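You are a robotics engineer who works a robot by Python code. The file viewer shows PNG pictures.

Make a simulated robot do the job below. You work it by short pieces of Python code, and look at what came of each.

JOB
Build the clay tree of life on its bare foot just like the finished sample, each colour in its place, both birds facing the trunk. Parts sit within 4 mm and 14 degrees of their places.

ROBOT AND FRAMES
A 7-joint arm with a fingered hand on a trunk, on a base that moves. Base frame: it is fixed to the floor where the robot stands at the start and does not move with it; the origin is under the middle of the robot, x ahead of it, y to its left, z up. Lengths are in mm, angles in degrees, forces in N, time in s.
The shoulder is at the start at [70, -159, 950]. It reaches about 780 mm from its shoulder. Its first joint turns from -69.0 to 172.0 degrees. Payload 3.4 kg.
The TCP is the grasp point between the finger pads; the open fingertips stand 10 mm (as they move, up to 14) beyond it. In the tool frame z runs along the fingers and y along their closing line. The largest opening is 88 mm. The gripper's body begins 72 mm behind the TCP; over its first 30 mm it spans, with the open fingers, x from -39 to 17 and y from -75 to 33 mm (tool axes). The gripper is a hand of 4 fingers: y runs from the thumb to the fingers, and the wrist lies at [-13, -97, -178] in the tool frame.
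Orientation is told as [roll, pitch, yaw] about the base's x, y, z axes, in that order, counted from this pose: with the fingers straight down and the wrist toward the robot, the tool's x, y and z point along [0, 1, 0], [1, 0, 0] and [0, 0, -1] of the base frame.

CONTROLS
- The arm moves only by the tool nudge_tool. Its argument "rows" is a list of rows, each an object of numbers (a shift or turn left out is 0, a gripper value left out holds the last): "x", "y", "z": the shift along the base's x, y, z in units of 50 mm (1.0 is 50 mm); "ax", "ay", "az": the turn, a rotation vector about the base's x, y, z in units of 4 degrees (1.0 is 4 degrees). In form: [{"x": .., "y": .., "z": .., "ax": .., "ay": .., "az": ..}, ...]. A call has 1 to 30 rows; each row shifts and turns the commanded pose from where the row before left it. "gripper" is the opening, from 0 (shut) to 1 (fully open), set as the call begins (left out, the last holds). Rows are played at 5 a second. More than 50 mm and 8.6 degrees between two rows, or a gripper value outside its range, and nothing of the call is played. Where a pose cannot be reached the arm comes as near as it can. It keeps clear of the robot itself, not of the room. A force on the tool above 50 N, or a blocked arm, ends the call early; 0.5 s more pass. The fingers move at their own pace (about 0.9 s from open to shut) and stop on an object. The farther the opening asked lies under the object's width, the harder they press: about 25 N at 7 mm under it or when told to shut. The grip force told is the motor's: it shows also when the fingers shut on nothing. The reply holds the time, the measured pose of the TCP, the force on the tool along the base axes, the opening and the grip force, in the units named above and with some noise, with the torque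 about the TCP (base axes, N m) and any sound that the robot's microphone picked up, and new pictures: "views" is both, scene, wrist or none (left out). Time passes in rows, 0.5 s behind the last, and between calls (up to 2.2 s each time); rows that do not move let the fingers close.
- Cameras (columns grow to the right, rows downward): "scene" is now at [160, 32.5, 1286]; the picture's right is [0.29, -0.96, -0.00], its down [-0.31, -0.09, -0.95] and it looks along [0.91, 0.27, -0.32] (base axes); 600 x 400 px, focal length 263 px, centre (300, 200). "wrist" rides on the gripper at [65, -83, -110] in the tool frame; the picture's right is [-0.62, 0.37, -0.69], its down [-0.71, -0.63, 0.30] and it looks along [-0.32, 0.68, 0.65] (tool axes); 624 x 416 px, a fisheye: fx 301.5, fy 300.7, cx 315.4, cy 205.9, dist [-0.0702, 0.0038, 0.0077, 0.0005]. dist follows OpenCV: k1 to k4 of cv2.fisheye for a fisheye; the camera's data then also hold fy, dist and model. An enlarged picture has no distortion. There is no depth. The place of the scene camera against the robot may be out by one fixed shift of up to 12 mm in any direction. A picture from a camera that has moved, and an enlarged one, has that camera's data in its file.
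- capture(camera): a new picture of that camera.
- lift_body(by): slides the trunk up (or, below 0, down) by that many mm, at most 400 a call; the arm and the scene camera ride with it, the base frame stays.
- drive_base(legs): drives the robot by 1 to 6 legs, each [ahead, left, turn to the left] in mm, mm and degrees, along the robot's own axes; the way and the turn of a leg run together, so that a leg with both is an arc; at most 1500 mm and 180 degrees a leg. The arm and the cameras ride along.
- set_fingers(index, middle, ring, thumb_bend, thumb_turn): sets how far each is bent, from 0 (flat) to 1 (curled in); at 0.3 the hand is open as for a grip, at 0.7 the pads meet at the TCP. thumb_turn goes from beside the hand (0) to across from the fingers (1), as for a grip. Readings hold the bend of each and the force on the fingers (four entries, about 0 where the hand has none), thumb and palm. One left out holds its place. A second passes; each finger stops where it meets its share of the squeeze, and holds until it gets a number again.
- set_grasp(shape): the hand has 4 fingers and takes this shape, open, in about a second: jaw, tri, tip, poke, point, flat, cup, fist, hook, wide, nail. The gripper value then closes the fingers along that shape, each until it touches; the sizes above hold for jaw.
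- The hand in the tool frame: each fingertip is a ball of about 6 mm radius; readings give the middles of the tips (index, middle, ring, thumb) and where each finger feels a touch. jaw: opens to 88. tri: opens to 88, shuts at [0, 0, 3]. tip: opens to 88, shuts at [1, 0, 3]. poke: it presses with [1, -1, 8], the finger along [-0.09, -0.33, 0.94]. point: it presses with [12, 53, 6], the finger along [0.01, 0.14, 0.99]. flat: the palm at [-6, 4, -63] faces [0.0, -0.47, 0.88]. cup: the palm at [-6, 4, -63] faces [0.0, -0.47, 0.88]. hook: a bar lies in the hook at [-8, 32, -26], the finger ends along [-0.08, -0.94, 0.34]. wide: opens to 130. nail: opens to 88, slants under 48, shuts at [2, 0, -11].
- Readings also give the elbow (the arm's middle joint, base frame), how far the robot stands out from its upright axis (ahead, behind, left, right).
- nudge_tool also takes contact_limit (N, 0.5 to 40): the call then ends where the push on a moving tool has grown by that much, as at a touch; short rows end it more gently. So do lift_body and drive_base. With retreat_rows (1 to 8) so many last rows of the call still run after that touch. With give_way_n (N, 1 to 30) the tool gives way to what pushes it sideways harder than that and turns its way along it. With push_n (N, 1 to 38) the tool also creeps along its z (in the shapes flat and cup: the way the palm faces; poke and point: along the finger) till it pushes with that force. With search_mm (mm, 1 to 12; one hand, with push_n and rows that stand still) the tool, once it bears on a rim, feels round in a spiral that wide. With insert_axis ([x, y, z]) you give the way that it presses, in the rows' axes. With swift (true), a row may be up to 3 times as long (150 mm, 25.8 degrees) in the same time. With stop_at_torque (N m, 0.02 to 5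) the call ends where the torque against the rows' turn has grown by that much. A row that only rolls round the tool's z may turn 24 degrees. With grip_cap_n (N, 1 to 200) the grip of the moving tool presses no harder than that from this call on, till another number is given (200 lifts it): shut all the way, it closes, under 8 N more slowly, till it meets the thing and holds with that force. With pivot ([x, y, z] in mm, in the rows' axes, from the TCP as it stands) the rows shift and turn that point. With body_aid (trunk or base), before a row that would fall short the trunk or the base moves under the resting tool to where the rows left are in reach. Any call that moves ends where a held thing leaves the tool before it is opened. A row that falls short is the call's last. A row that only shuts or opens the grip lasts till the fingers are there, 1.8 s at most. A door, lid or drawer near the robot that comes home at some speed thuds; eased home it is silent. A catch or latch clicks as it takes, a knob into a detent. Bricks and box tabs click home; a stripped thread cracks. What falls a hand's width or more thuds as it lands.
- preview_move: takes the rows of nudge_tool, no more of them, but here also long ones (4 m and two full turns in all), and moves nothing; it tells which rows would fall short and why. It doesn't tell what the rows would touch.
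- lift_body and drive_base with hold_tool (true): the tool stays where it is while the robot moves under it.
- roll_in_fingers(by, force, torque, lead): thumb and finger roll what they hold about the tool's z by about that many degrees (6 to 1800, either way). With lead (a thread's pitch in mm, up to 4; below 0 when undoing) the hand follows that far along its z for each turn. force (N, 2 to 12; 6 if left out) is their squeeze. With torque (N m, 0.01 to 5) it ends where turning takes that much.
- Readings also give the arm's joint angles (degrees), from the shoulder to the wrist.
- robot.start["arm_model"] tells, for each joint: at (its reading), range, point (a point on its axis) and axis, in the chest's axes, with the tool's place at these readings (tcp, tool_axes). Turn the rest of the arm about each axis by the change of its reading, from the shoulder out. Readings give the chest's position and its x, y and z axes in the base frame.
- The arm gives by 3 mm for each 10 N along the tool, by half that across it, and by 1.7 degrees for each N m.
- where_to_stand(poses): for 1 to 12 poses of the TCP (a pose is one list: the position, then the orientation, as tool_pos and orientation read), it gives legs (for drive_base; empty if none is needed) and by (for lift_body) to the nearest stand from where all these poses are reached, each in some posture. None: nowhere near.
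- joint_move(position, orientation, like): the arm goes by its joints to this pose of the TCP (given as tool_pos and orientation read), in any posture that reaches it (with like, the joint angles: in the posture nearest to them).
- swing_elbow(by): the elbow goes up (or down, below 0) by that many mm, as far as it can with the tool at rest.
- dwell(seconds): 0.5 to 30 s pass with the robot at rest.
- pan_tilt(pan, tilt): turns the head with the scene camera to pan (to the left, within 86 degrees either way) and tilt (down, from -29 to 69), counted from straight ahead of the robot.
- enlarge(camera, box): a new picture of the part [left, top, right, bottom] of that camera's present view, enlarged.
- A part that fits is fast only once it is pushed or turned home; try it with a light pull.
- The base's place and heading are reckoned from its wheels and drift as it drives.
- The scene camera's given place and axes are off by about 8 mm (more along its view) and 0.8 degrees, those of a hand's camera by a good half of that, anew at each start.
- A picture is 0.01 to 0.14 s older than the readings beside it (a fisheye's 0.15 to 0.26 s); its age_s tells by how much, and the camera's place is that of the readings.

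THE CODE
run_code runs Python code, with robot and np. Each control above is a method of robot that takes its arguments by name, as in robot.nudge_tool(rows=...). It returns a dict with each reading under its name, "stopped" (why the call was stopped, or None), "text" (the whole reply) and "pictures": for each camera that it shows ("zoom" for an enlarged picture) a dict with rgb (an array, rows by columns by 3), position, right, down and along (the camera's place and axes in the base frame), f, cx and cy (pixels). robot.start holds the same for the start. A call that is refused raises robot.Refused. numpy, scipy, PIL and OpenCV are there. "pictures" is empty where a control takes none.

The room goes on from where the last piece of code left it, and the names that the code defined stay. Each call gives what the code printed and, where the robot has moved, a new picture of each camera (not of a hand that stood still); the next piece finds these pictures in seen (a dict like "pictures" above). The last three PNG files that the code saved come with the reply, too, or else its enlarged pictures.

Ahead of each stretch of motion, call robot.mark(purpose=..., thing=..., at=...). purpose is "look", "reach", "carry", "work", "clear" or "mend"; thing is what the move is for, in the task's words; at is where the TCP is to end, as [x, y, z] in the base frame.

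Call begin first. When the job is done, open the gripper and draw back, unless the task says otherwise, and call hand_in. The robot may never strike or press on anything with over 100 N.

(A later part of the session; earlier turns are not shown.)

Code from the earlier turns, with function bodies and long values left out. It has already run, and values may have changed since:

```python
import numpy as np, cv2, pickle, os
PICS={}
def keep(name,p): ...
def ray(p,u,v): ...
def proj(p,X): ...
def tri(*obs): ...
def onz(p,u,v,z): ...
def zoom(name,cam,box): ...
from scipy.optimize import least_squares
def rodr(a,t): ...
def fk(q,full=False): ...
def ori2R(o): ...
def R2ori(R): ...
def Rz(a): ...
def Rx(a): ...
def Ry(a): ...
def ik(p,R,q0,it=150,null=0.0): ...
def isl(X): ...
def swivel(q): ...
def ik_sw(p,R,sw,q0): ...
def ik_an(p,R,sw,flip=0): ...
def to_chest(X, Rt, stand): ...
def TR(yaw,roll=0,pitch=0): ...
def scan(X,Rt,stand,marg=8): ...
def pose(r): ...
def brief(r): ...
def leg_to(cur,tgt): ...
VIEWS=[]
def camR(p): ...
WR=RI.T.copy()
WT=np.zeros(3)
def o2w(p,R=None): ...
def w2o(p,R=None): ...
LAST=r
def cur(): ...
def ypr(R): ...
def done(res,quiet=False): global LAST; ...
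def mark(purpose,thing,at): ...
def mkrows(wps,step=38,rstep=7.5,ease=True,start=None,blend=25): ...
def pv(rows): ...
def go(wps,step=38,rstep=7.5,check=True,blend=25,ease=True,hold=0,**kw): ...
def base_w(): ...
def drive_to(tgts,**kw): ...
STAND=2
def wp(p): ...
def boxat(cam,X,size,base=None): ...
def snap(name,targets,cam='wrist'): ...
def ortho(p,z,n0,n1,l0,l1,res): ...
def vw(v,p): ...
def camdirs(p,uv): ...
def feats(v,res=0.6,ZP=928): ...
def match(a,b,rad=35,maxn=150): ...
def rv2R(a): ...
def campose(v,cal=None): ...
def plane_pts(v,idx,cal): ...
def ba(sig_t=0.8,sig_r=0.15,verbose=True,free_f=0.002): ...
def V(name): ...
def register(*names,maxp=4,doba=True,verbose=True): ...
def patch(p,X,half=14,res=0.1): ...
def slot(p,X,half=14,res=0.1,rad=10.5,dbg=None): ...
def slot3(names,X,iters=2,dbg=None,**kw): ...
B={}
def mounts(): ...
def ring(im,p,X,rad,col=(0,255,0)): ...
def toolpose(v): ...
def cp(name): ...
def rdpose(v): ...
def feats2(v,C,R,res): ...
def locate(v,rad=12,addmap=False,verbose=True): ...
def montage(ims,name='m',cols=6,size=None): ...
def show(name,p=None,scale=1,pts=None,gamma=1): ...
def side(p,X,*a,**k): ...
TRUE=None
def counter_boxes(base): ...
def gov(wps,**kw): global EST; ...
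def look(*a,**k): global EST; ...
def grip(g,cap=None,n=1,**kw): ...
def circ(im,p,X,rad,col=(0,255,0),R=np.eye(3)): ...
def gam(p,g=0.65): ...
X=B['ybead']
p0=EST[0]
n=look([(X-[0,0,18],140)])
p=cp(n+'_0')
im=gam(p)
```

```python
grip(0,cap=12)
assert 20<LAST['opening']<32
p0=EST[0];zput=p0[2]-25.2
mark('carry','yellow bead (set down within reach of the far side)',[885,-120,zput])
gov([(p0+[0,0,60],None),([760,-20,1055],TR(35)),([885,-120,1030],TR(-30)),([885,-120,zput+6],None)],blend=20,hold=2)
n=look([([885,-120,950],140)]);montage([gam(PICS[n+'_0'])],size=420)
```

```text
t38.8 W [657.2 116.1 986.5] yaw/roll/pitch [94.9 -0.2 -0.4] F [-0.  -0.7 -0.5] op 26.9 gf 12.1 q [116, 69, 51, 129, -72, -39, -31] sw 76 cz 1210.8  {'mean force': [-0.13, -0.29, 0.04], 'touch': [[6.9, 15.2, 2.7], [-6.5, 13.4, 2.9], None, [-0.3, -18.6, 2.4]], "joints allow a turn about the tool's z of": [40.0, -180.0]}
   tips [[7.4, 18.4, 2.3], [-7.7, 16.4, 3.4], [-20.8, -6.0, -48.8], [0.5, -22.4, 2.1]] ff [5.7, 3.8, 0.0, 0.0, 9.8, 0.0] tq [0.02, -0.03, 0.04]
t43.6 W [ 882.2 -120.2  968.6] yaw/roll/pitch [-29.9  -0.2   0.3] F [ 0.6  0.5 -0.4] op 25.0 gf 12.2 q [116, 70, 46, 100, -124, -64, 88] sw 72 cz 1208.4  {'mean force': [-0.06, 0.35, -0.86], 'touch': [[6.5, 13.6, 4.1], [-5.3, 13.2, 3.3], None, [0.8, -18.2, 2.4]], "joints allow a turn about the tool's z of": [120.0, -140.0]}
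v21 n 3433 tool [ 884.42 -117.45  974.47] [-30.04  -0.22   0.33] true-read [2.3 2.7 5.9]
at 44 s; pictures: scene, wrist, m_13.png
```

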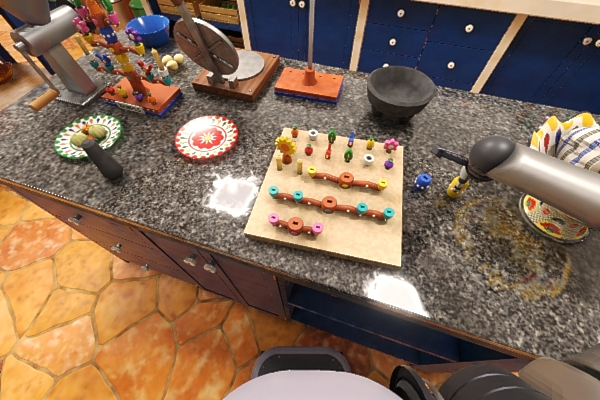

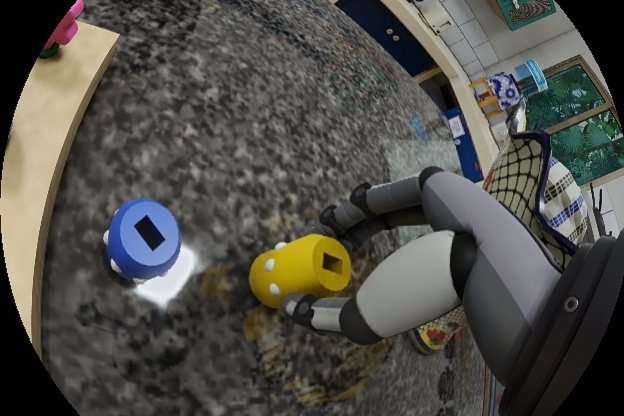

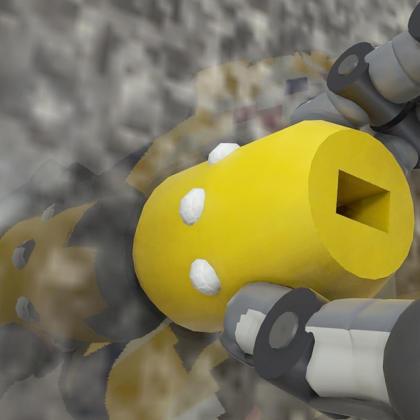

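```python
p0=EST[0]
gov([([p0[0],p0[1],zput-0.9],None)],step=5,contact_limit=3)
mark('clear','yellow bead',[885,-120,1040])
grip(0.56)
SB=Rz(4.6)
names=['n1_0','n2_0','s5_0','n3_4','w0_3']
montage([side(cp(k),[825,324,1000],(45,50),res=0.22,az=184.6) for k in ['n1_0','s5_3','w0_3']],cols=3)
montage([patch(cp(k),np.array([850,290,1003]),70,0.25)[0] for k in ['n2_0','s5_0']],cols=2)
```

```text
t44.5 W [ 883.6 -120.1  962.3] yaw/roll/pitch [-29.9  -0.2   0.2] F [-0.3 -0.2  0.2] op 25.1 gf 11.7 q [115, 70, 46, 99, -124, -63, 89] sw 71 cz 1208.4  {'touch': [[6.9, 13.5, 3.1], [-6.4, 13.0, 3.0], None, [-0.6, -18.5, 2.6]], "joints allow a turn about the tool's z of": [110.0, -140.0]}
t46.1 W [ 883.4 -119.9  961.9] yaw/roll/pitch [-29.9  -0.2   0.3] F [ 0.3 -0.3 -0.3] op 49.7 gf 0.0 q [115, 70, 46, 99, -124, -63, 89] sw 71 cz 1208.4  {'mean force': [0.18, -0.11, 0.2], "joints allow a turn about the tool's z of": [110.0, -140.0]}
   tips [[6.7, 30.6, 3.4], [-6.8, 29.8, 2.9], [-21.2, -6.2, -47.0], [0.6, -31.9, 2.3]] ff [0.0, 0.0, 0.0, 0.0, 0.1, 0.0] tq [0.04, 0.02, 0.0]
at 46 s; pictures: scene, wrist, m_14.png, m_15.png
```

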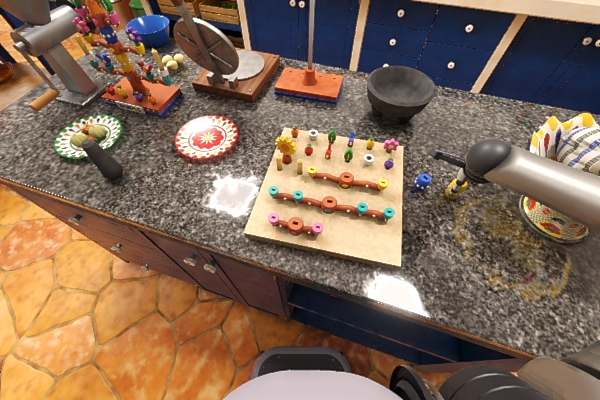

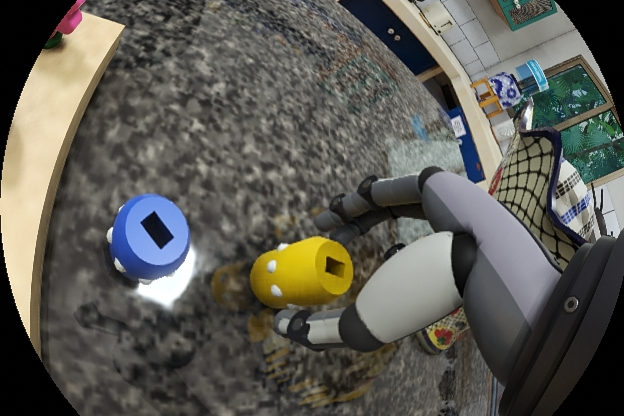

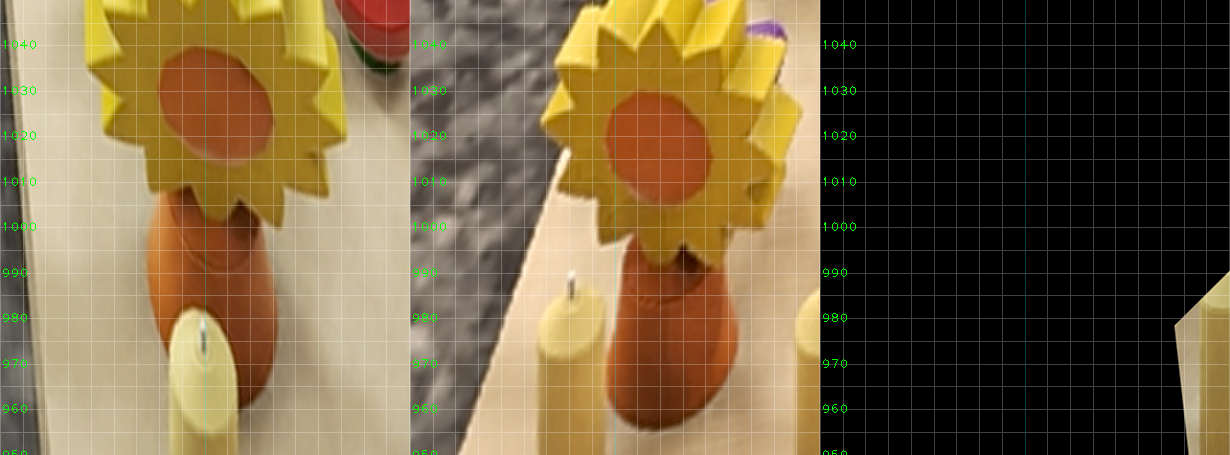

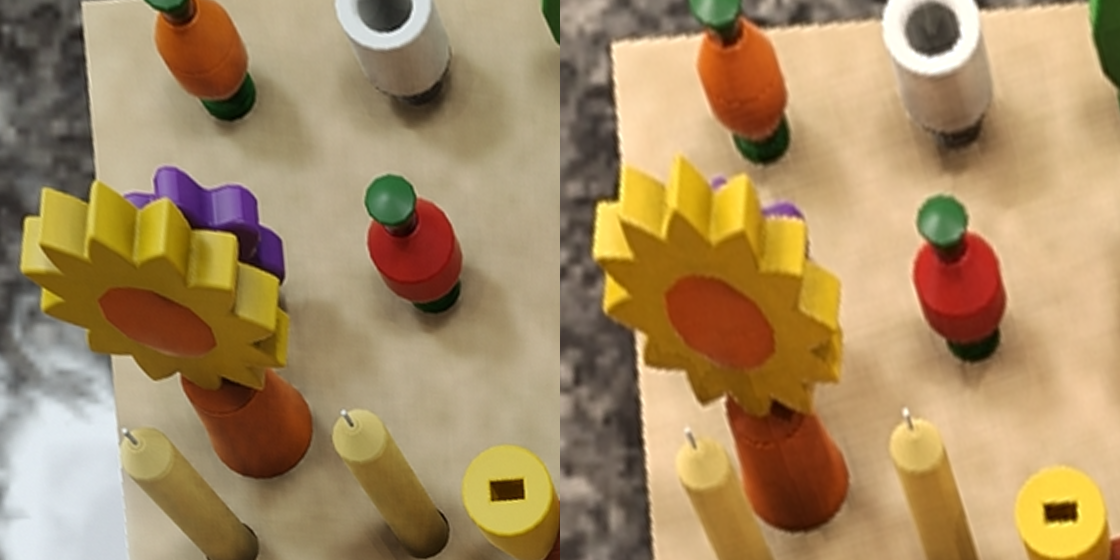

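```python
def pobs(name,Xc,half,res,px,py):
    p=cp(name);X=np.array([Xc[0]+half-py*res,Xc[1]+half-px*res,Xc[2]]);return (p,*proj(p,X))
Xc=[850,290,1003]
for nme,a,b in [('boss',(157,322),(160,323)),('top front',(87,254),(105,235)),('top back',(96,181),(121,156)),('ray2 front',(154,277),(159,252)),('ray2 back',(163,199),(175,174)),('ray0 front',(43,275),(55,262)),('wick1',(127,430),(129,428)),('wick2',(342,410),(345,408)),('red top',(391,200),(382,221))]:
    print(nme,*tri(pobs('n2_0',Xc,70,.25,*a),pobs('s5_0',Xc,70,.25,*b)))
def hole(names,X,half=16,res=0.1,thr=0.72,dbg=None):
    """centre of a holder's white top ring"""
    X=np.array(X,float)
    for it in range(3):
        obs=[]
        for nme in names:
            p=cp(nme);im,ok=patch(p,X,half,res)
            if ok.mean()<.95: continue
            g=cv2.GaussianBlur(im.astype(np.float32).min(2),(0,0),1.5);n_=g.shape[0]
            def sc(c,r0=6.9):
                t=np.linspace(0,2*np.pi,72,endpoint=False);f=lambda r_:cv2.remap(g,(c[0]+r_/res*np.cos(t)).astype(np.float32)[None],(c[1]+r_/res*np.sin(t)).astype(np.float32)[None],cv2.INTER_LINEAR)
                return np.sqrt(np.clip(f(r0+.5)-f(r0-.5),0,None)).mean()
            best=max(((sc((x,y),r0),x,y,r0) for x in np.arange(n_/2-60,n_/2+60,4) for y in np.arange(n_/2-60,n_/2+60,4) for r0 in(7,7.5)))
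            best=max(((sc((x,y),r0),x,y,r0) for x in np.arange(best[1]-5,best[1]+5,1) for y in np.arange(best[2]-5,best[2]+5,1) for r0 in np.arange(6.4,8.2,.2)))
            obs.append(pobs(nme,X,half,res,best[1],best[2]))
            if dbg is not None and it==2: o=im.copy();cv2.circle(o,(int(best[1]),int(best[2])),int(best[3]/res),(0,255,0),1);dbg.append(o);print(nme,round(best[3],1),end=';')
        X,e=tri(*obs)
    return X,e
dbg=[]
B['h1']=hole(['n2_0','n2_2','s5_0','n1_0'],[941,278,976],dbg=dbg);B['h2']=hole(['n2_0','n2_2','n2_3','s5_0','s5_4','w0_3'],[901,111,974],dbg=dbg);print(B['h1'],B['h2'])
B['h1']=B['h1'][0];B['h2']=B['h2'][0]
montage(dbg,cols=10,size=130)
```

```text
boss [ 838.44  319.82 1004.2 ] [0.3, 0.3]
top front [ 840.36  325.2  1025.05] [0.4, 0.4]
top back [ 851.04  318.24 1033.33] [0.5, 0.5]
ray2 front [ 838.63  312.64 1021.3 ] [0.9, 0.9]
ray2 back [ 853.29  307.56 1025.91] [0.3, 0.3]
ray0 front [ 840.68  340.12 1017.76] [0.2, 0.2]
wick1 [ 811.05  326.91 1005.32] [0.1, 0.1]
wick2 [ 815.5   273.08 1006.04] [0.2, 0.2]
red top [886.81 270.48 980.49] [0.2, 0.2]
n2_0 7.4;n2_2 7.4;s5_0 7.2;n1_0 7.4;n2_2 7.4;n2_3 7.4;s5_0 7.2;s5_4 7.2;w0_3 7.2;(array([944.24, 274.72, 974.09]), [0.2, 0.2, 0.4, 0.1]) (array([898.63, 109.68, 973.64]), [0.2, 0.2, 0.2, 0.2, 0.3])
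at 46 s; pictures: m_16.png
```

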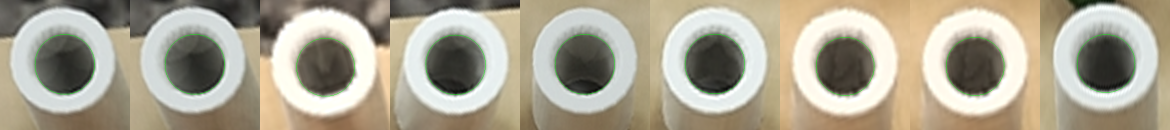

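```python
p0=EST[0]
mark('reach','sun',[846,320,1022])
gov([(p0+[0,0,75],None),([865,60,1075],TR(-15)),([846,320,1075],TR(0)),([846,320,1058],None)],blend=20,hold=2)
n=look([([843,320,1005],130),([812,300,985],130),([900,300,975],130)],addmap=True)
s=snap('s8',[([843,320,1005],66),([900,-80,928],110),([750,430,928],110)],cam='scene');locate(s)
montage([gam(PICS[n+'_0'],.8),gam(PICS['s8_0'],.8)],size=624)
```

```text
t50.5 W [ 844.9  318.5 1051.9] yaw/roll/pitch [ 0.2 -0.1 -0.2] F [ 0.2 -0.2 -0.3] op 49.7 gf 0.1 q [108, 7, 66, 73, -104, -70, 87] sw 62 cz 1210.2  {'mean force': [0.05, 0.02, 0.18], "joints allow a turn about the tool's z of": [50.0, -110.0]}
v22 n 4449 tool [ 845.43  318.42 1055.37] [ 0.13 -0.05 -0.21] true-read [ 0.5 -0.   3.5]
s8 n 2721 rms 0.12 corr [-0.13  0.27  0.07 -0.03 -0.02  0.02] sd 0.06 0.004
at 51 s; pictures: scene, wrist, m_17.png
```

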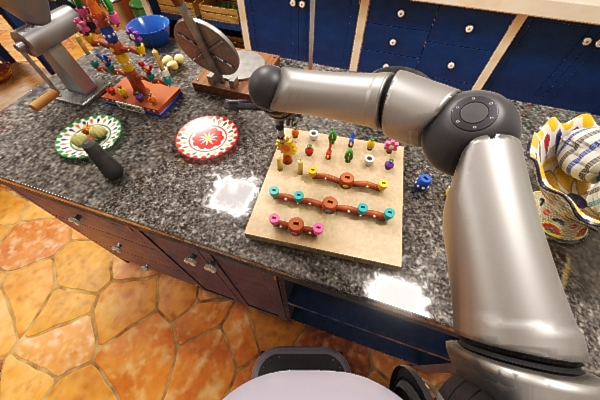

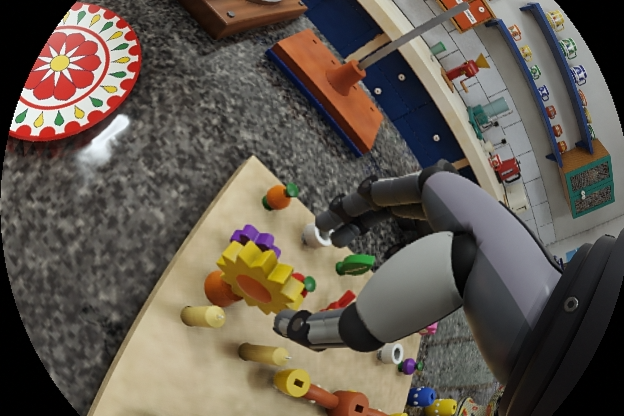

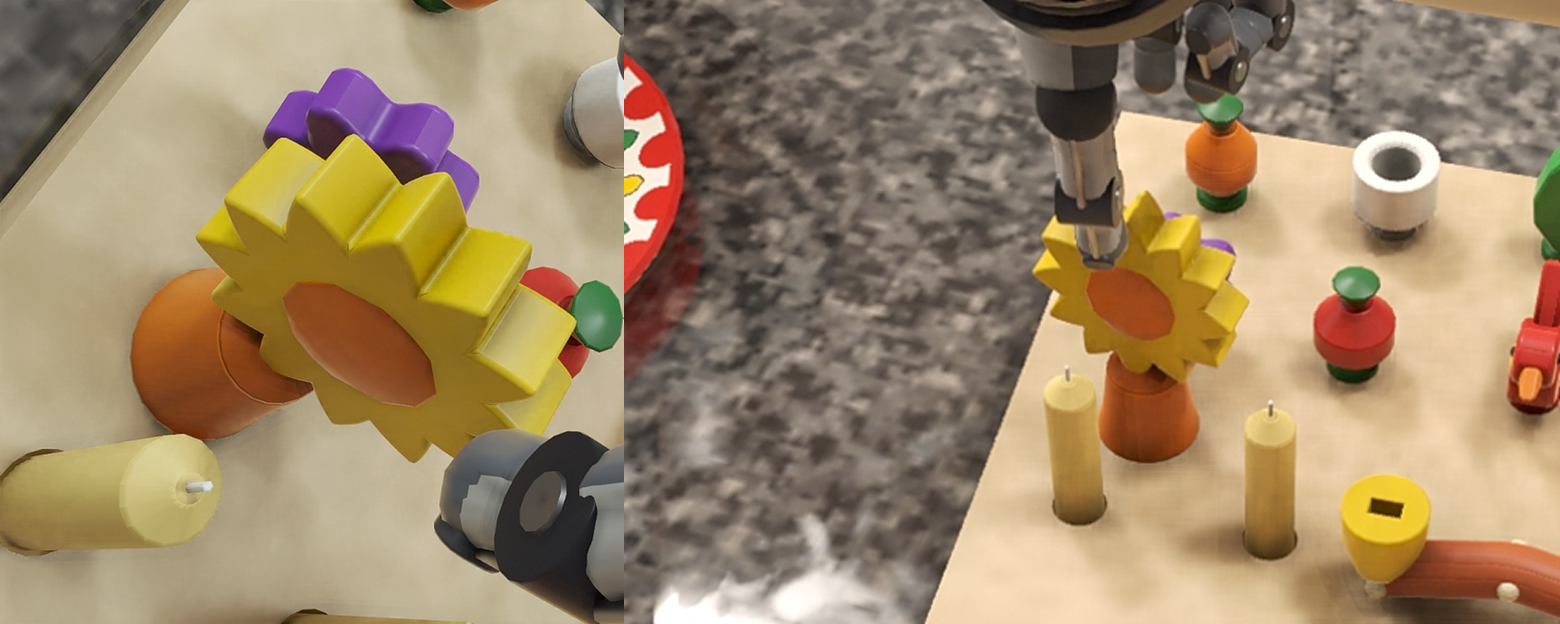

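```python
p=cp('v22_0')
for a,b in [((350,249),(402,184)),((420,296),(466,228)),((477,346),(521,283)),((285,236),(327,160))]:
    d=onz(p,*b,1025)-onz(p,*a,1025);print(np.degrees(np.arctan2(d[1],d[0])).round(1),np.linalg.norm(d).round(1))
def fitcirc(P):
    P=np.array(P)[:,:2];A=np.c_[2*P,np.ones(len(P))];s=np.linalg.lstsq(A,(P**2).sum(1),rcond=None)[0];return s[:2],np.sqrt(s[2]+s[:2]@s[:2])
print('cone base',fitcirc([onz(p,*uv,949.7) for uv in [(200,269),(160,290),(137,325),(132,362),(143,402),(170,430),(210,439)]]))
print('candle1 top',fitcirc([onz(p,*uv,998) for uv in [(160,436),(130,460),(120,495),(130,530),(170,545),(205,525),(220,485),(205,447)]]))
s8=cp('s8_0');f=lambda u,v:((u-624)/1.56,v/1.56)
print('top front',tri((p,398,236),(s8,*f(1134,225))),'top back',tri((p,447,174),(s8,*f(1145,192))))
print('boss',tri((p,358,345),(s8,*f(1129,304))))
print('wick',tri((p,207,487),(s8,*f(1066,367))))
montage([side(p,[839,320,1005],(35,35),res=0.15,az=175),side(s8,[839,320,1005],(35,35),res=0.15,az=175),side(s8,[815.5,273.1,980],(35,35),res=0.15)],cols=3)
```

```text
-4.7 12.2
-3.2 12.4
-6.8 12.0
7.1 11.7
cone base (array([845.08, 319.02]), np.float64(14.716905168449403))
candle1 top (array([809.87, 328.67]), np.float64(6.714664156532463))
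top front (array([ 853.16,  325.7 , 1013.94]), [3.2, 3.2]) top back (array([ 864.45,  325.89, 1016.19]), [2.6, 2.6])
boss (array([ 837.7 ,  320.08, 1004.99]), [0.1, 0.1])
wick (array([ 810.31,  327.79, 1005.97]), [0.1, 0.1])
at 51 s; pictures: m_18.png
```

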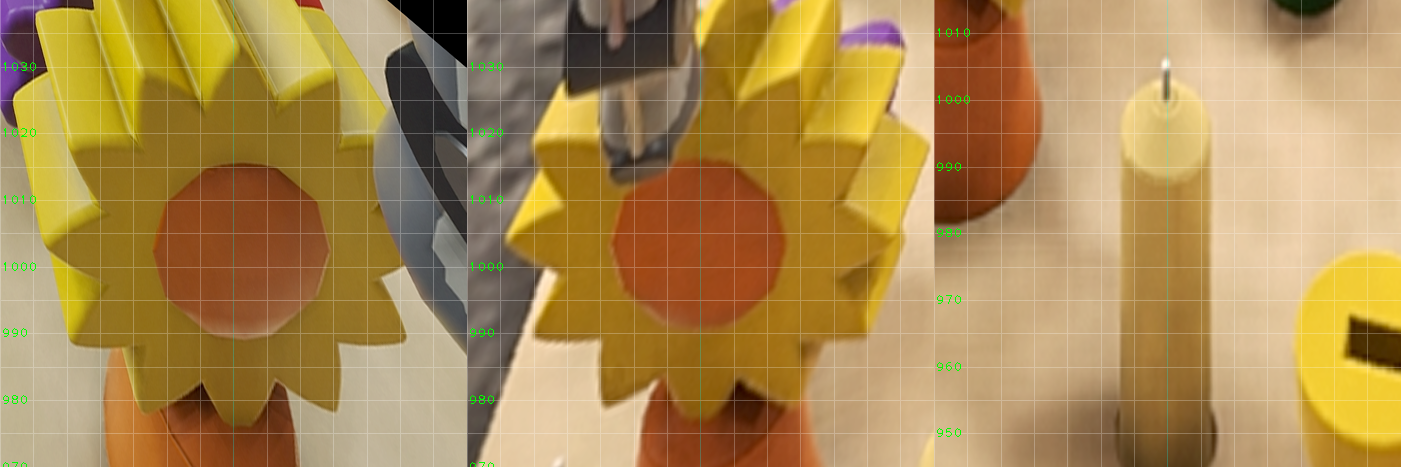

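```python
B['c1']=np.array([810.5,327.5,996]);B['c2']=np.array([815.3,273.2,996])
def gp(X,R,z=3.0,y=-1.6,x=0.0):
    """TCP that puts the middle of the pads at X"""
    return np.array(X,float)-R@np.array([x,y,z])
sb=cp('s5');nb=cp('n0')
for zz in (1070,1095,1120):
    print(zz,[onz(sb,*uv,zz)[:2].round(0).tolist() for uv in [(552,117),(533,135),(527,165),(529,185),(548,207)]],[onz(nb,*uv,zz)[:2].round(0).tolist() for uv in [(342,352),(343,385),(365,411)]])
R=TR(-5);t=gp([845.1,319,1018.5],R)
mark('reach','sun',t)
gov([(t+[0,0,18],R),(t,None)],step=14,gripper=0.42,blend=6,hold=2)
n=look([([843,320,1005],140)]);p=cp(n+'_0');im=gam(p);circ(im,p,[845.1,319,949.7],14.7);montage([im],size=420)
```

```text
1070 [[1071.0, -281.0], [989.0, -227.0], [886.0, -201.0], [830.0, -197.0], [785.0, -222.0]] [[849.0, -218.0], [773.0, -266.0], [734.0, -392.0]]
1095 [[1030.0, -255.0], [953.0, -205.0], [856.0, -180.0], [804.0, -176.0], [761.0, -201.0]] [[837.0, -193.0], [765.0, -238.0], [728.0, -358.0]]
1120 [[990.0, -230.0], [917.0, -183.0], [827.0, -160.0], [778.0, -156.0], [738.0, -179.0]] [[825.0, -168.0], [757.0, -210.0], [722.0, -323.0]]
t51.8 W [ 846.5  318.2 1019.5] yaw/roll/pitch [-4.9  0.  -0.1] F [ 1.  -0.1 -0.1] op 36.4 gf 0.2 q [104, 5, 64, 70, -106, -71, 93] sw 62 cz 1210.0  {'mean force': [-0.47, -0.22, -0.22], "joints allow a turn about the tool's z of": [40.0, -110.0]}
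v23 n 4247 tool [ 846.16  318.37 1023.81] [-4.92  0.01 -0.05] true-read [-0.4  0.1  4.3]
at 52 s; pictures: scene, wrist, m_19.png
```

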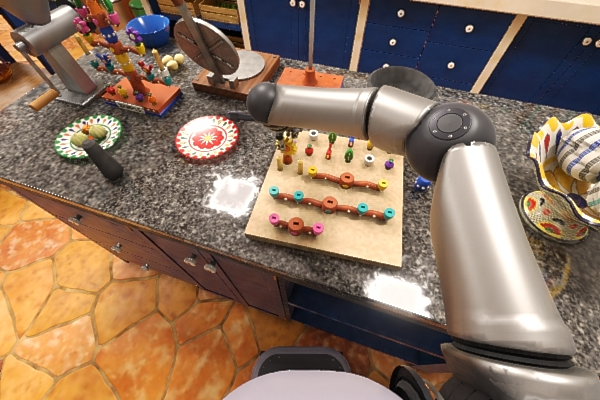

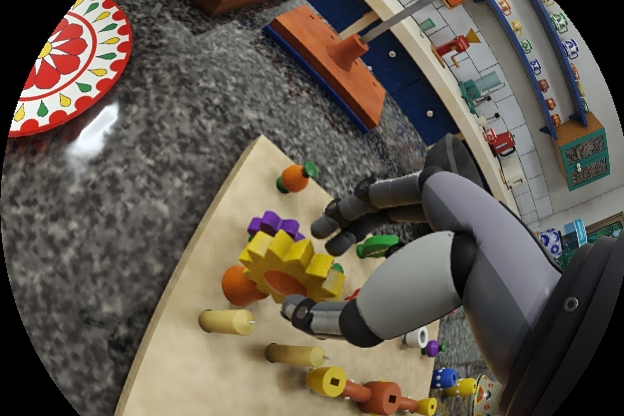

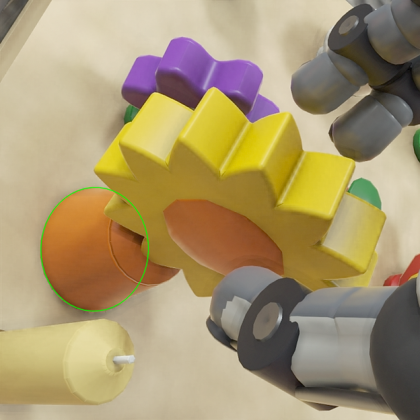

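```python
def close_at(t,cap,R=None,g=0):
    rows=mkrows([(t,R)],38,7.5,ease=False,start=EST)
    res=done(robot.nudge_tool(rows=rows+[{}],gripper=g,grip_cap_n=cap,views='none'))
    print('   tips',res['fingertips'],'ff',res['finger forces'],'tq',res['torque']);return res
close_at(t,10)
n=look([([843,320,1005],140)]);p=cp(n+'_0');im=gam(p);circ(im,p,[845.1,319,949.7],14.7);montage([im],size=420)
```

```text
t52.8 W [ 846.5  319.8 1015.9] yaw/roll/pitch [-4.9  0.  -0.1] F [ 0.8 -0.4 -0.2] op 20.2 gf 0.1 q [104, 5, 64, 70, -106, -71, 93] sw 62 cz 1210.0  {"joints allow a turn about the tool's z of": [40.0, -110.0]}
   tips [[7.8, 13.9, 3.2], [-8.0, 13.2, 2.8], [-21.1, -5.9, -46.2], [1.0, -17.6, 2.7]] ff [0.0, 0.0, 0.0, 0.0, 0.0, 0.1] tq [0.02, 0.02, 0.01]
v24 n 4161 tool [ 846.1   318.85 1020.04] [-4.92 -0.02 -0.04] true-read [-0.4 -1.   4.1]
at 53 s; pictures: scene, wrist, m_20.png
```

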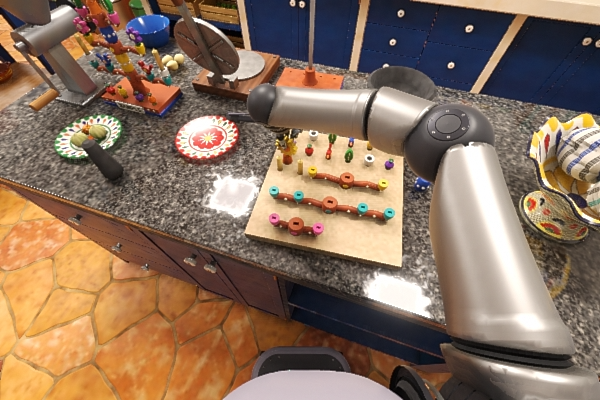

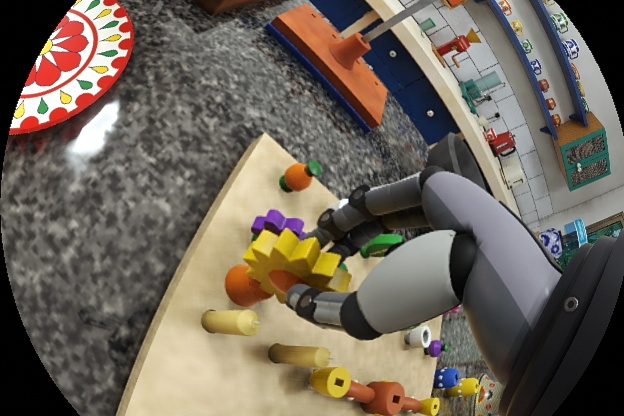

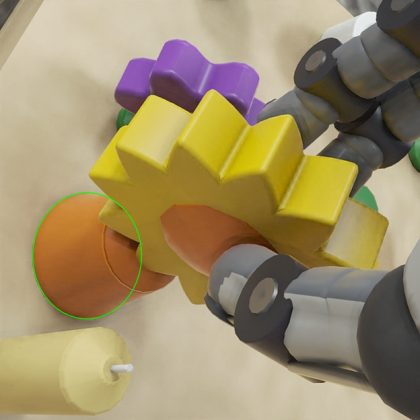

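```python
grip(0,cap=10)
assert 4<LAST['opening']<16 and LAST['grip_force']>5
p0=EST[0];zput=p0[2]-25.2
mark('carry','sun (set down within reach of the far side)',[1018,-150,zput])
gov([(p0+[0,0,75],None),([950,60,1095],TR(-2)),([1018,-150,1070],TR(0)),([1018,-150,zput+7],None)],blend=22,hold=2)
n=look([([1018,-150,965],140)]);montage([gam(PICS[n+'_0'])],size=420)
```

```text
t53.9 W [ 846.5  319.7 1015.8] yaw/roll/pitch [-4.9  0.  -0.1] F [-0.1 -0.7  2. ] op 8.6 gf 9.9 q [104, 5, 64, 70, -106, -71, 93] sw 62 cz 1210.0  {'mean force': [0.07, 0.01, 0.12], 'touch': [[7.7, 4.9, 3.1], [-7.6, 4.3, 3.8], None, [-0.1, -9.7, 2.0]], "joints allow a turn about the tool's z of": [40.0, -110.0]}
   tips [[6.8, 9.0, 2.7], [-7.1, 7.9, 4.0], [-21.5, -6.1, -48.9], [0.3, -14.2, 1.9]] ff [4.1, 5.4, 0.0, 0.1, 9.5, 0.0] tq [0.0, 0.03, -0.01]
t58.1 W [1019.1 -149.4  996.6] yaw/roll/pitch [-0.2  0.2  0. ] F [ 0.   0.  -1.3] op 8.0 gf 9.9 q [96, 53, 66, 47, -82, -43, 13] sw 72 cz 1208.7  {'mean force': [0.04, -0.13, -0.73], 'touch': [[6.8, 3.8, 3.6], [-8.3, 4.3, 4.0], None, [0.1, -10.0, 2.4]], "joints allow a turn about the tool's z of": [60.0, -20.0]}
v25 n 2624 tool [1019.2  -145.12 1001.7 ] [-0.3   0.15  0.09] true-read [0.1 4.2 5.1]
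at 58 s; pictures: scene, wrist, m_21.png
```

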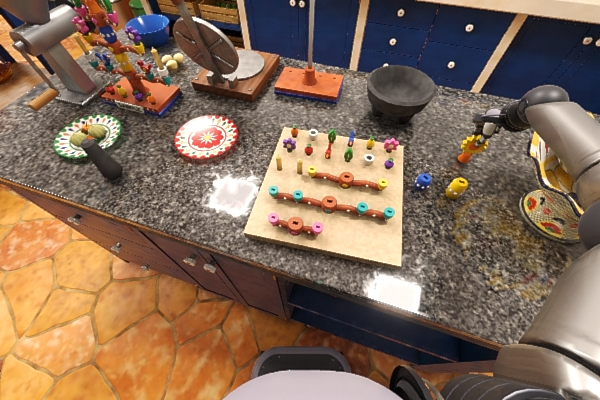

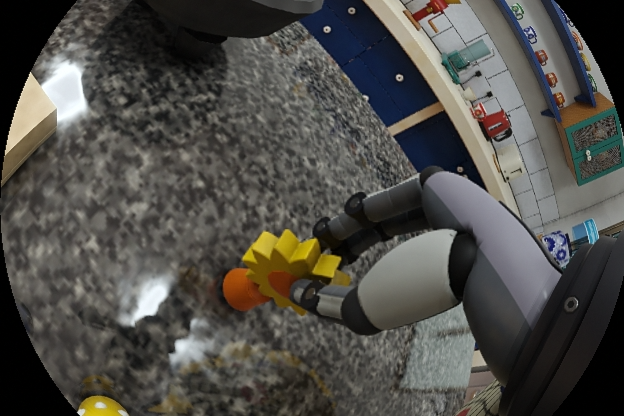

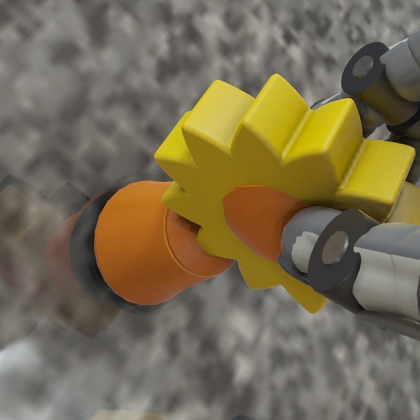

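```python
p0=EST[0]
gov([([p0[0],p0[1],zput-1.2],None)],step=5,contact_limit=2.5)
mark('clear','sun',[1018,-146,1060])
grip(0.40,cap=200)
R=TR(20);X=B['c2'];t=gp([X[0],X[1],980],R,y=-1.0);p0=EST[0]
mark('reach','candle',t)
gov([(p0+[0,0,60],None),([900,80,1075],TR(10)),(t+[0,0,75],R),(t+[0,0,38],None)],blend=22,hold=2)
n=look([(X-[0,0,20],140)]);p=cp(n+'_0');im=gam(p);circ(im,p,X,6.7);circ(im,p,X-[0,0,46.3],6.7);montage([im],size=420)
```

```text
t59.2 W [1018.4 -149.1  989.6] yaw/roll/pitch [-0.2  0.2 -0.1] F [-0.6  1.   2. ] op 8.1 gf 9.8 q [96, 53, 66, 47, -82, -42, 13] sw 71 cz 1208.7  {'touch': [[6.6, 4.0, 3.3], [-8.2, 4.3, 4.4], None, [-1.1, -9.9, 3.3]], "joints allow a turn about the tool's z of": [60.0, -20.0]}
t60.6 W [1019.3 -150.4  988.4] yaw/roll/pitch [-0.2  0.2  0. ] F [-0.8 -0.5  0.3] op 34.0 gf 0.0 q [96, 53, 66, 46, -82, -42, 13] sw 71 cz 1208.7  {'mean force': [0.09, 0.12, 0.53], "joints allow a turn about the tool's z of": [60.0, -20.0]}
   tips [[6.5, 23.6, 2.8], [-7.9, 24.2, 4.4], [-21.7, -6.7, -46.4], [-0.4, -24.3, 2.9]] ff [0.1, 0.1, 0.0, 0.0, 0.1, 0.0] tq [0.01, 0.0, -0.01]
t64.3 W [ 816.1  267.9 1016.6] yaw/roll/pitch [20.1  0.   0. ] F [-0.6  0.1 -0.3] op 34.6 gf 0.1 q [107, 25, 65, 95, -113, -59, 78] sw 68 cz 1210.4  {'mean force': [0.12, 0.18, -0.45], "joints allow a turn about the tool's z of": [110.0, -120.0]}
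v26 n 3618 tool [ 815.57  267.26 1022.26] [19.95 -0.06  0.19] true-read [-0.6 -0.6  5.7]
at 64 s; pictures: scene, wrist, m_22.png
```

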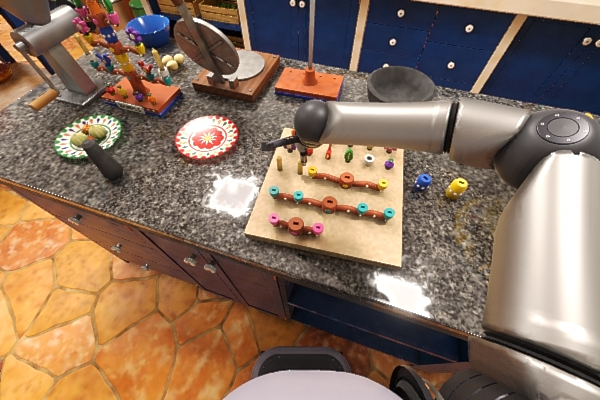

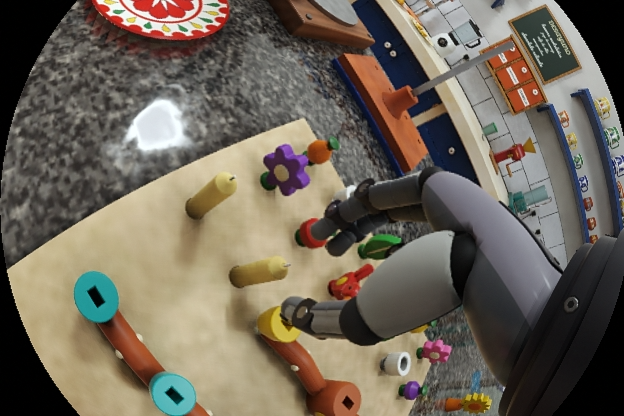

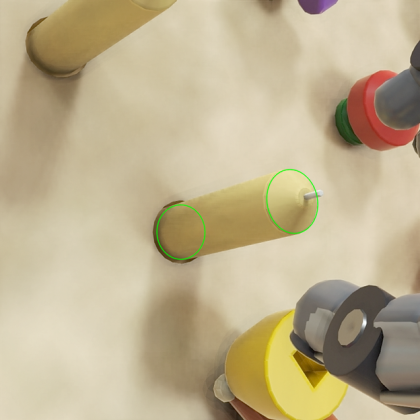

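```python
def errmodel(p):
    D=[(toolpose(v)[0],toolpose(v)[0]-rdpose(v)[0]) for v in VIEWS if v['cam']=='wrist' and v['stand']==STAND and 'C' in v and np.allclose(v['WT'],WT) and np.allclose(v['WR'],WR)]
    if len(D)<4: return np.zeros(3)
    P=np.array([d[0] for d in D]);E=np.array([d[1] for d in D]);mu=E.mean(0)
    k=lambda A,B_:4*np.exp(-((A[:,None]-B_[None])**2).sum(2)/(2*250**2))
    return mu+(k(np.array(p,float)[None],P)@np.linalg.solve(k(P,P)+1.5*np.eye(len(P)),E-mu))[0]
_gov=gov
def gov(wps,**kw):
    global EST
    e0=errmodel(EST[0]);w2=[(np.array(p,float)-(errmodel(p)-e0),R) for p,R in wps]
    res=_gov(w2,**kw);EST=(EST[0]+(errmodel(EST[0])-e0),EST[1]);return res
print(errmodel([1018,-150,1000]),errmodel([816,270,1020]))
gov([(t+[0,0,20],R),(t,None)],step=16,blend=8,hold=2)
n=look([(X-[0,0,20],140)]);p=cp(n+'_0');im=gam(p);circ(im,p,X,6.7);circ(im,p,X-[0,0,46.3],6.7);montage([im],size=420)
print('off',R.T@(TRUE[0]-t))
```

```text
[0.62 3.05 5.06] [ 0.01 -0.36  4.55]
t66.0 W [816.4 274.  976.8] yaw/roll/pitch [20.1  0.   0. ] F [0.1 0.1 0. ] op 34.6 gf 0.1 q [102, 23, 64, 93, -118, -57, 81] sw 68 cz 1210.8  {'mean force': [0.02, -0.08, 0.02], "joints allow a turn about the tool's z of": [100.0, -120.0]}
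v27 n 2681 tool [816.39 273.77 982.7 ] [20.03  0.    0.16] true-read [-0.  -0.3  5.9]
off [0.16 0.22 0.3 ]
at 66 s; pictures: scene, wrist, m_23.png
```

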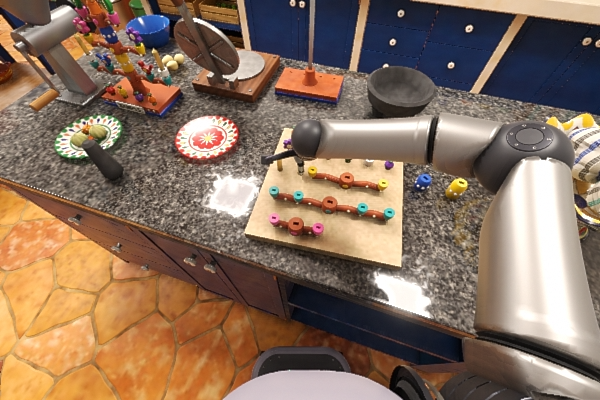

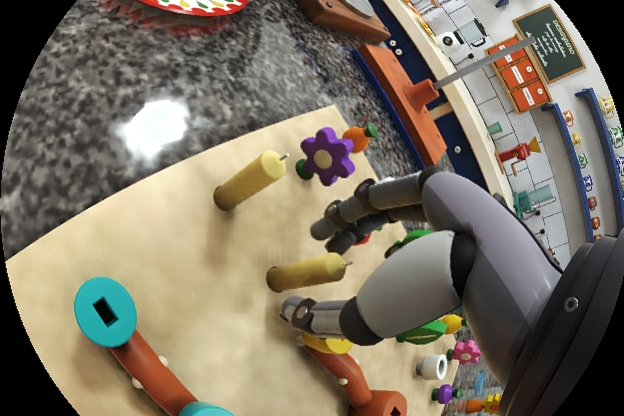

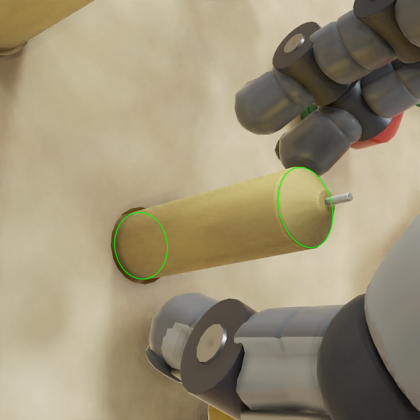

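```python
grip(0,cap=9)
assert 2<LAST['opening']<16 and LAST['grip_force']>4
p0=EST[0];Hh=B['h2'];R=TR(10);t=gp([Hh[0],Hh[1],1037],R,y=-0.5)
mark('carry','candle (into its holder)',t-[0,0,25])
gov([(p0+[0,0,25],None)],step=12)
gov([(p0+[0,0,70],None),(t+[0,0,20],R),(t,None)],blend=15,hold=2)
n=look([(t-[0,0,35],120)])
s=snap('s9',[(t-[0,0,35],66),([800,-80,928],110),([750,430,928],110)],cam='scene');locate(s)
montage([gam(PICS[n+'_0'],.8),gam(PICS['s9_0'],.8)],size=624)
```

```text
t67.6 W [816.3 274.1 977. ] yaw/roll/pitch [20.1  0.   0. ] F [0.3 0.6 0.1] op 4.4 gf 6.5 q [102, 23, 64, 93, -118, -57, 81] sw 68 cz 1210.8  {'mean force': [-0.21, -0.11, 0.35], 'touch': [[4.9, 5.7, 3.7], [-5.2, 6.1, 2.7], None, [-0.6, -6.2, 2.9]], "joints allow a turn about the tool's z of": [100.0, -120.0]}
   tips [[7.6, 9.2, 4.0], [-7.9, 9.1, 2.5], [-20.9, -5.8, -48.5], [-1.4, -10.5, 3.5]] ff [3.5, 1.6, 0.1, 0.1, 5.2, 0.0] tq [-0.01, -0.03, -0.01]
t68.9 W [ 815.5  275.1 1003. ] yaw/roll/pitch [20.1  0.   0. ] F [ 0.2  0.2 -0.5] op 4.4 gf 8.6 q [105, 23, 65, 94, -115, -58, 79] sw 67 cz 1210.8  {'touch': [[5.3, 6.3, 4.0], [-5.6, 5.5, 2.0], None, [0.4, -5.6, 2.8]], "joints allow a turn about the tool's z of": [100.0, -120.0]}
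t71.1 W [ 899.   109.9 1035.3] yaw/roll/pitch [10.1  0.1 -0.2] F [ 0.   0.1 -0.1] op 3.3 gf 9.0 q [110, 47, 63, 94, -110, -56, 63] sw 72 cz 1209.9  {'mean force': [0.34, 0.15, -0.65], 'touch': [[5.1, 6.0, 4.0], [-4.8, 5.7, 2.9], None, [-0.3, -6.5, 2.8]], "joints allow a turn about the tool's z of": [110.0, -110.0]}
v28 n 4393 tool [ 898.71  111.61 1040.89] [10.08  0.09 -0.13] true-read [-0.3  1.7  5.6]
s9 n 3067 rms 0.11 corr [-0.1   0.47  0.09 -0.04 -0.02  0.01] sd 0.04 0.003
at 71 s; pictures: scene, wrist, m_24.png
```

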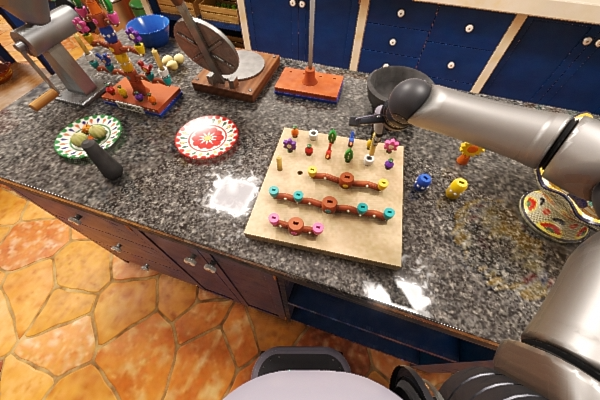

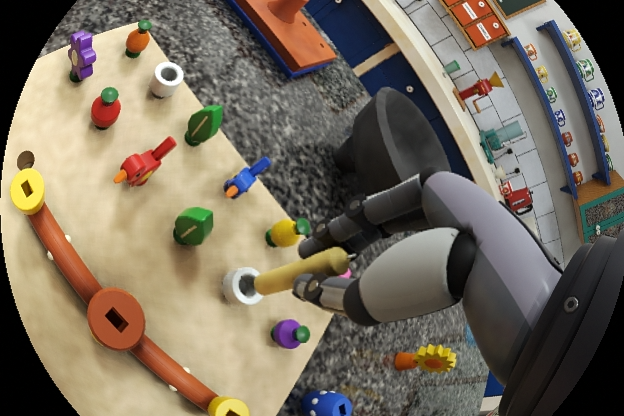

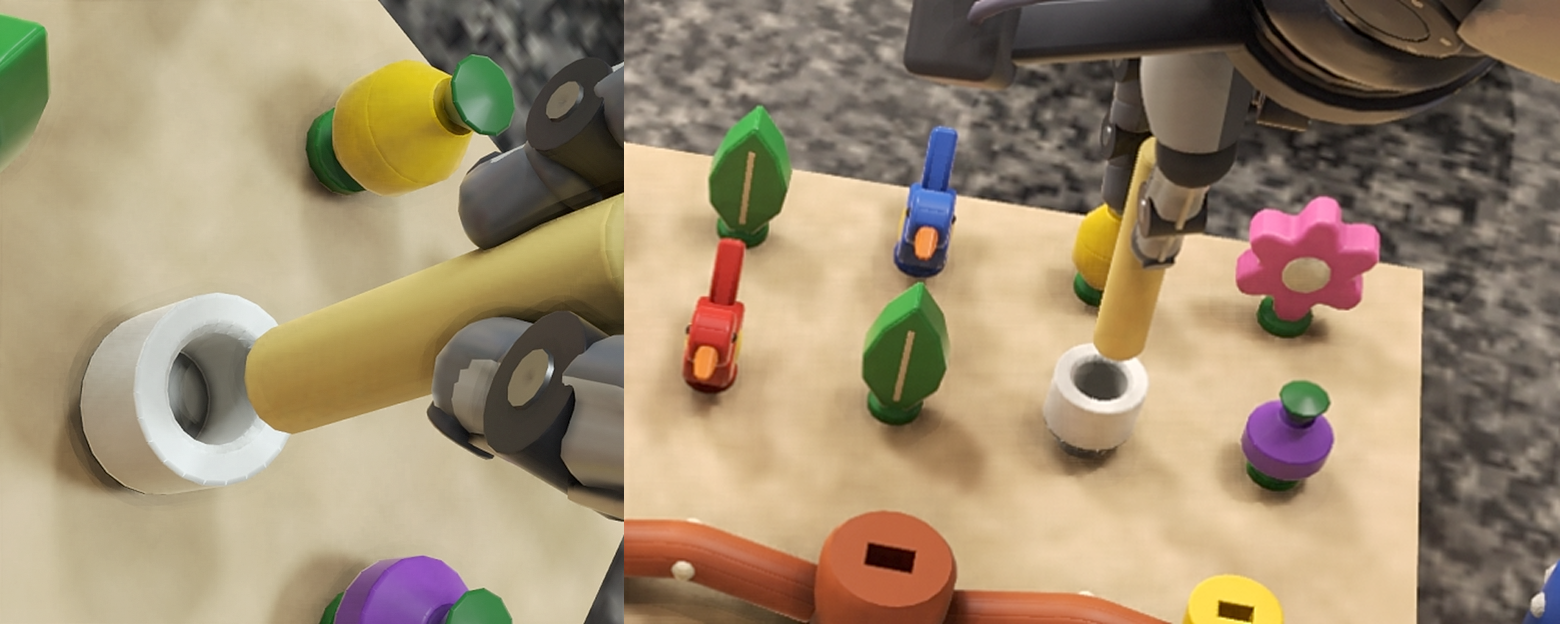

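```python
def fitcyl(rim,sides,c0,r0,fixr=False,fixaxis=False):
    rim=[ray(p,u+.5,v+.5) for p,pts in rim for u,v in pts];sides=[ray(p,u+.5,v+.5) for p,pts in sides for u,v in pts]
    def f(x):
        c=x[:3];a=np.array([x[3],x[4],1.]);a/=np.linalg.norm(a);r_=x[5];o_=[]
        for o,d in rim:
            P=o+d*((c-o)@a)/(d@a);o_.append((np.linalg.norm(P-c)-r_)*abs(d@a)**.5)
        for o,d in sides:
            m=np.cross(d,a);o_.append(abs((c-o)@m)/np.linalg.norm(m)-r_)
        return np.r_[o_,(r_-r0)*(10 if fixr else .01),x[3:5]*(1000 if fixaxis else .5)]
    s=least_squares(f,np.r_[c0,0,0,r0]);return s.x[:3],np.degrees(s.x[3:5]),round(s.x[5],2),round(np.std(s.fun),2)
pw=cp('v28_0');ps=cp('s9_0');fs=lambda L_:[((u-624)/1.56,v/1.56) for u,v in L_]
cb=fitcyl([(pw,[(256,344),(248,357),(245,385),(255,412),(275,430)]),(ps,fs([(1103,353),(1120,359),(1138,355)]))],[(pw,[(300,318),(400,281),(470,253),(580,208),(350,415),(420,395)]),(ps,fs([(1097,330),(1105,295),(1121,225),(1147,335),(1156,298)]))],[898,111,990],6.7);print(cb)
ht=fitcyl([(pw,[(215,293),(178,304),(150,335),(139,385),(150,440),(180,474),(220,486),(260,471),(285,442)]),(ps,fs([(1052,380),(1065,355),(1090,344),(1147,385),(1132,412),(1100,423),(1066,412)]))],[],B['h2'],12.7,fixaxis=True);print(ht)
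im=gam(pw);circ(im,pw,cb[0],cb[2]);circ(im,pw,ht[0],ht[2]);circ(im,pw,ht[0]-[0,0,1.5],7.4,(255,0,0));circ(im,pw,ht[0]-[0,0,14],7.4,(255,0,0));montage([im,side(pw,ht[0]-[0,0,10],(20,22),res=.08)])
print(TRUE[1].T@(cb[0]-TRUE[0]))
```

```text
(array([899.16, 108.32, 988.68]), array([2.3 , 3.09]), np.float64(6.64), np.float64(0.1))
(array([900.62, 109.2 , 970.48]), array([-0., -0.]), np.float64(13.35), np.float64(0.76))
[-3.4  -0.25 52.21]
at 71 s; pictures: m_25.png
```

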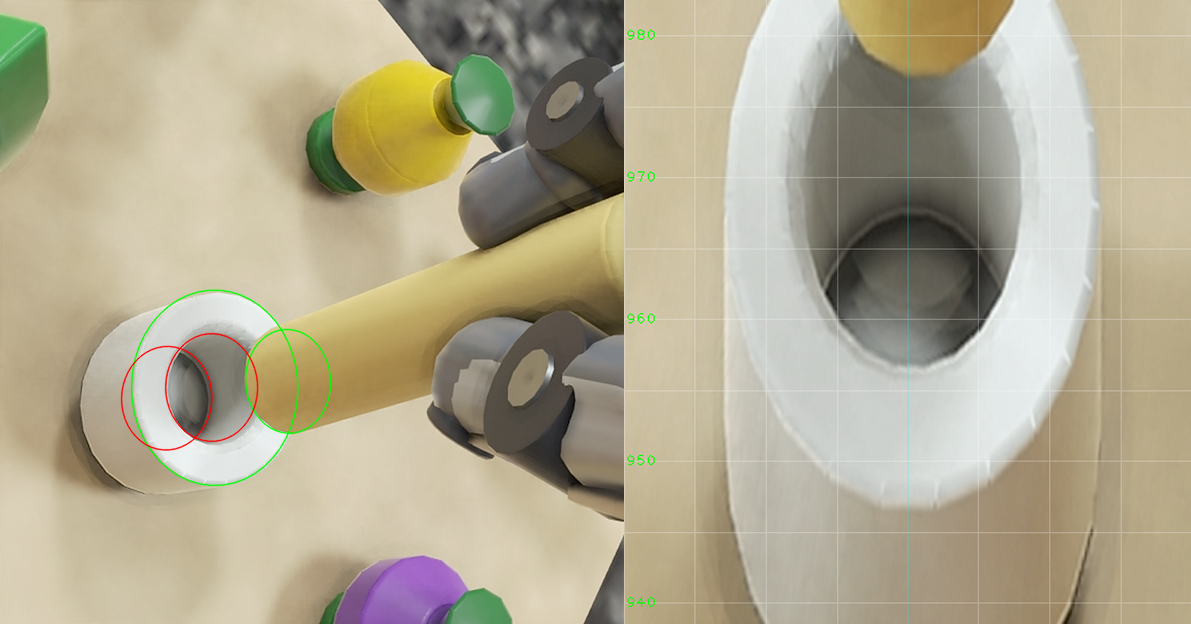

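```python
c,rr=fitcirc([onz(pw,u+.5,v+.5,974.7) for u,v in [(215,293),(178,304),(150,335),(139,385),(150,440),(180,474),(220,486),(260,471),(285,442)]]);print(c,rr)
def align(a,b):
    a=np.array(a,float)/np.linalg.norm(a);b=np.array(b,float)/np.linalg.norm(b);v_=np.cross(a,b);s=np.linalg.norm(v_)
    return np.eye(3) if s<1e-9 else rodr(v_/s,np.arctan2(s,a@b))
ax=np.r_[np.radians(cb[1]),1];R=align(ax,[0,0,1])@TRUE[1];tip=TRUE[1].T@(cb[0]-TRUE[0])
Hc=np.r_[(c+B['h2'][:2])/2,974.7];t=Hc+[0,0,3]-R@tip
gov([(t,R)],step=8,rstep=2,hold=2)
n=look([(Hc,104)]);pw=cp(n+'_0');im=gam(pw);X=TRUE[0]+TRUE[1]@tip;print(X-Hc);circ(im,pw,X,6.65);circ(im,pw,Hc,12.7);circ(im,pw,Hc-[0,0,1],7.4,(255,0,0));montage([im])
```

```text
[898.71 110.  ] 12.799469237968077
t72.1 W [ 895.9  107.4 1023.3] yaw/roll/pitch [ 9.9  2.7 -2.9] F [-0.6 -0.6 -0.2] op 3.3 gf 9.0 q [109, 49, 62, 98, -116, -52, 68] sw 72 cz 1209.9  {'mean force': [0.08, 0.44, 0.36], 'touch': [[4.8, 5.9, 4.1], [-5.5, 6.4, 4.6], None, [-0.5, -6.2, 2.7]], "joints allow a turn about the tool's z of": [120.0, -120.0]}
v29 n 3954 tool [ 896.32  108.62 1028.44] [ 9.94  2.57 -2.8 ] true-read [0.4 1.2 5.1]
[ 0.1  -1.85  1.49]
at 72 s; pictures: scene, wrist, m_26.png
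```

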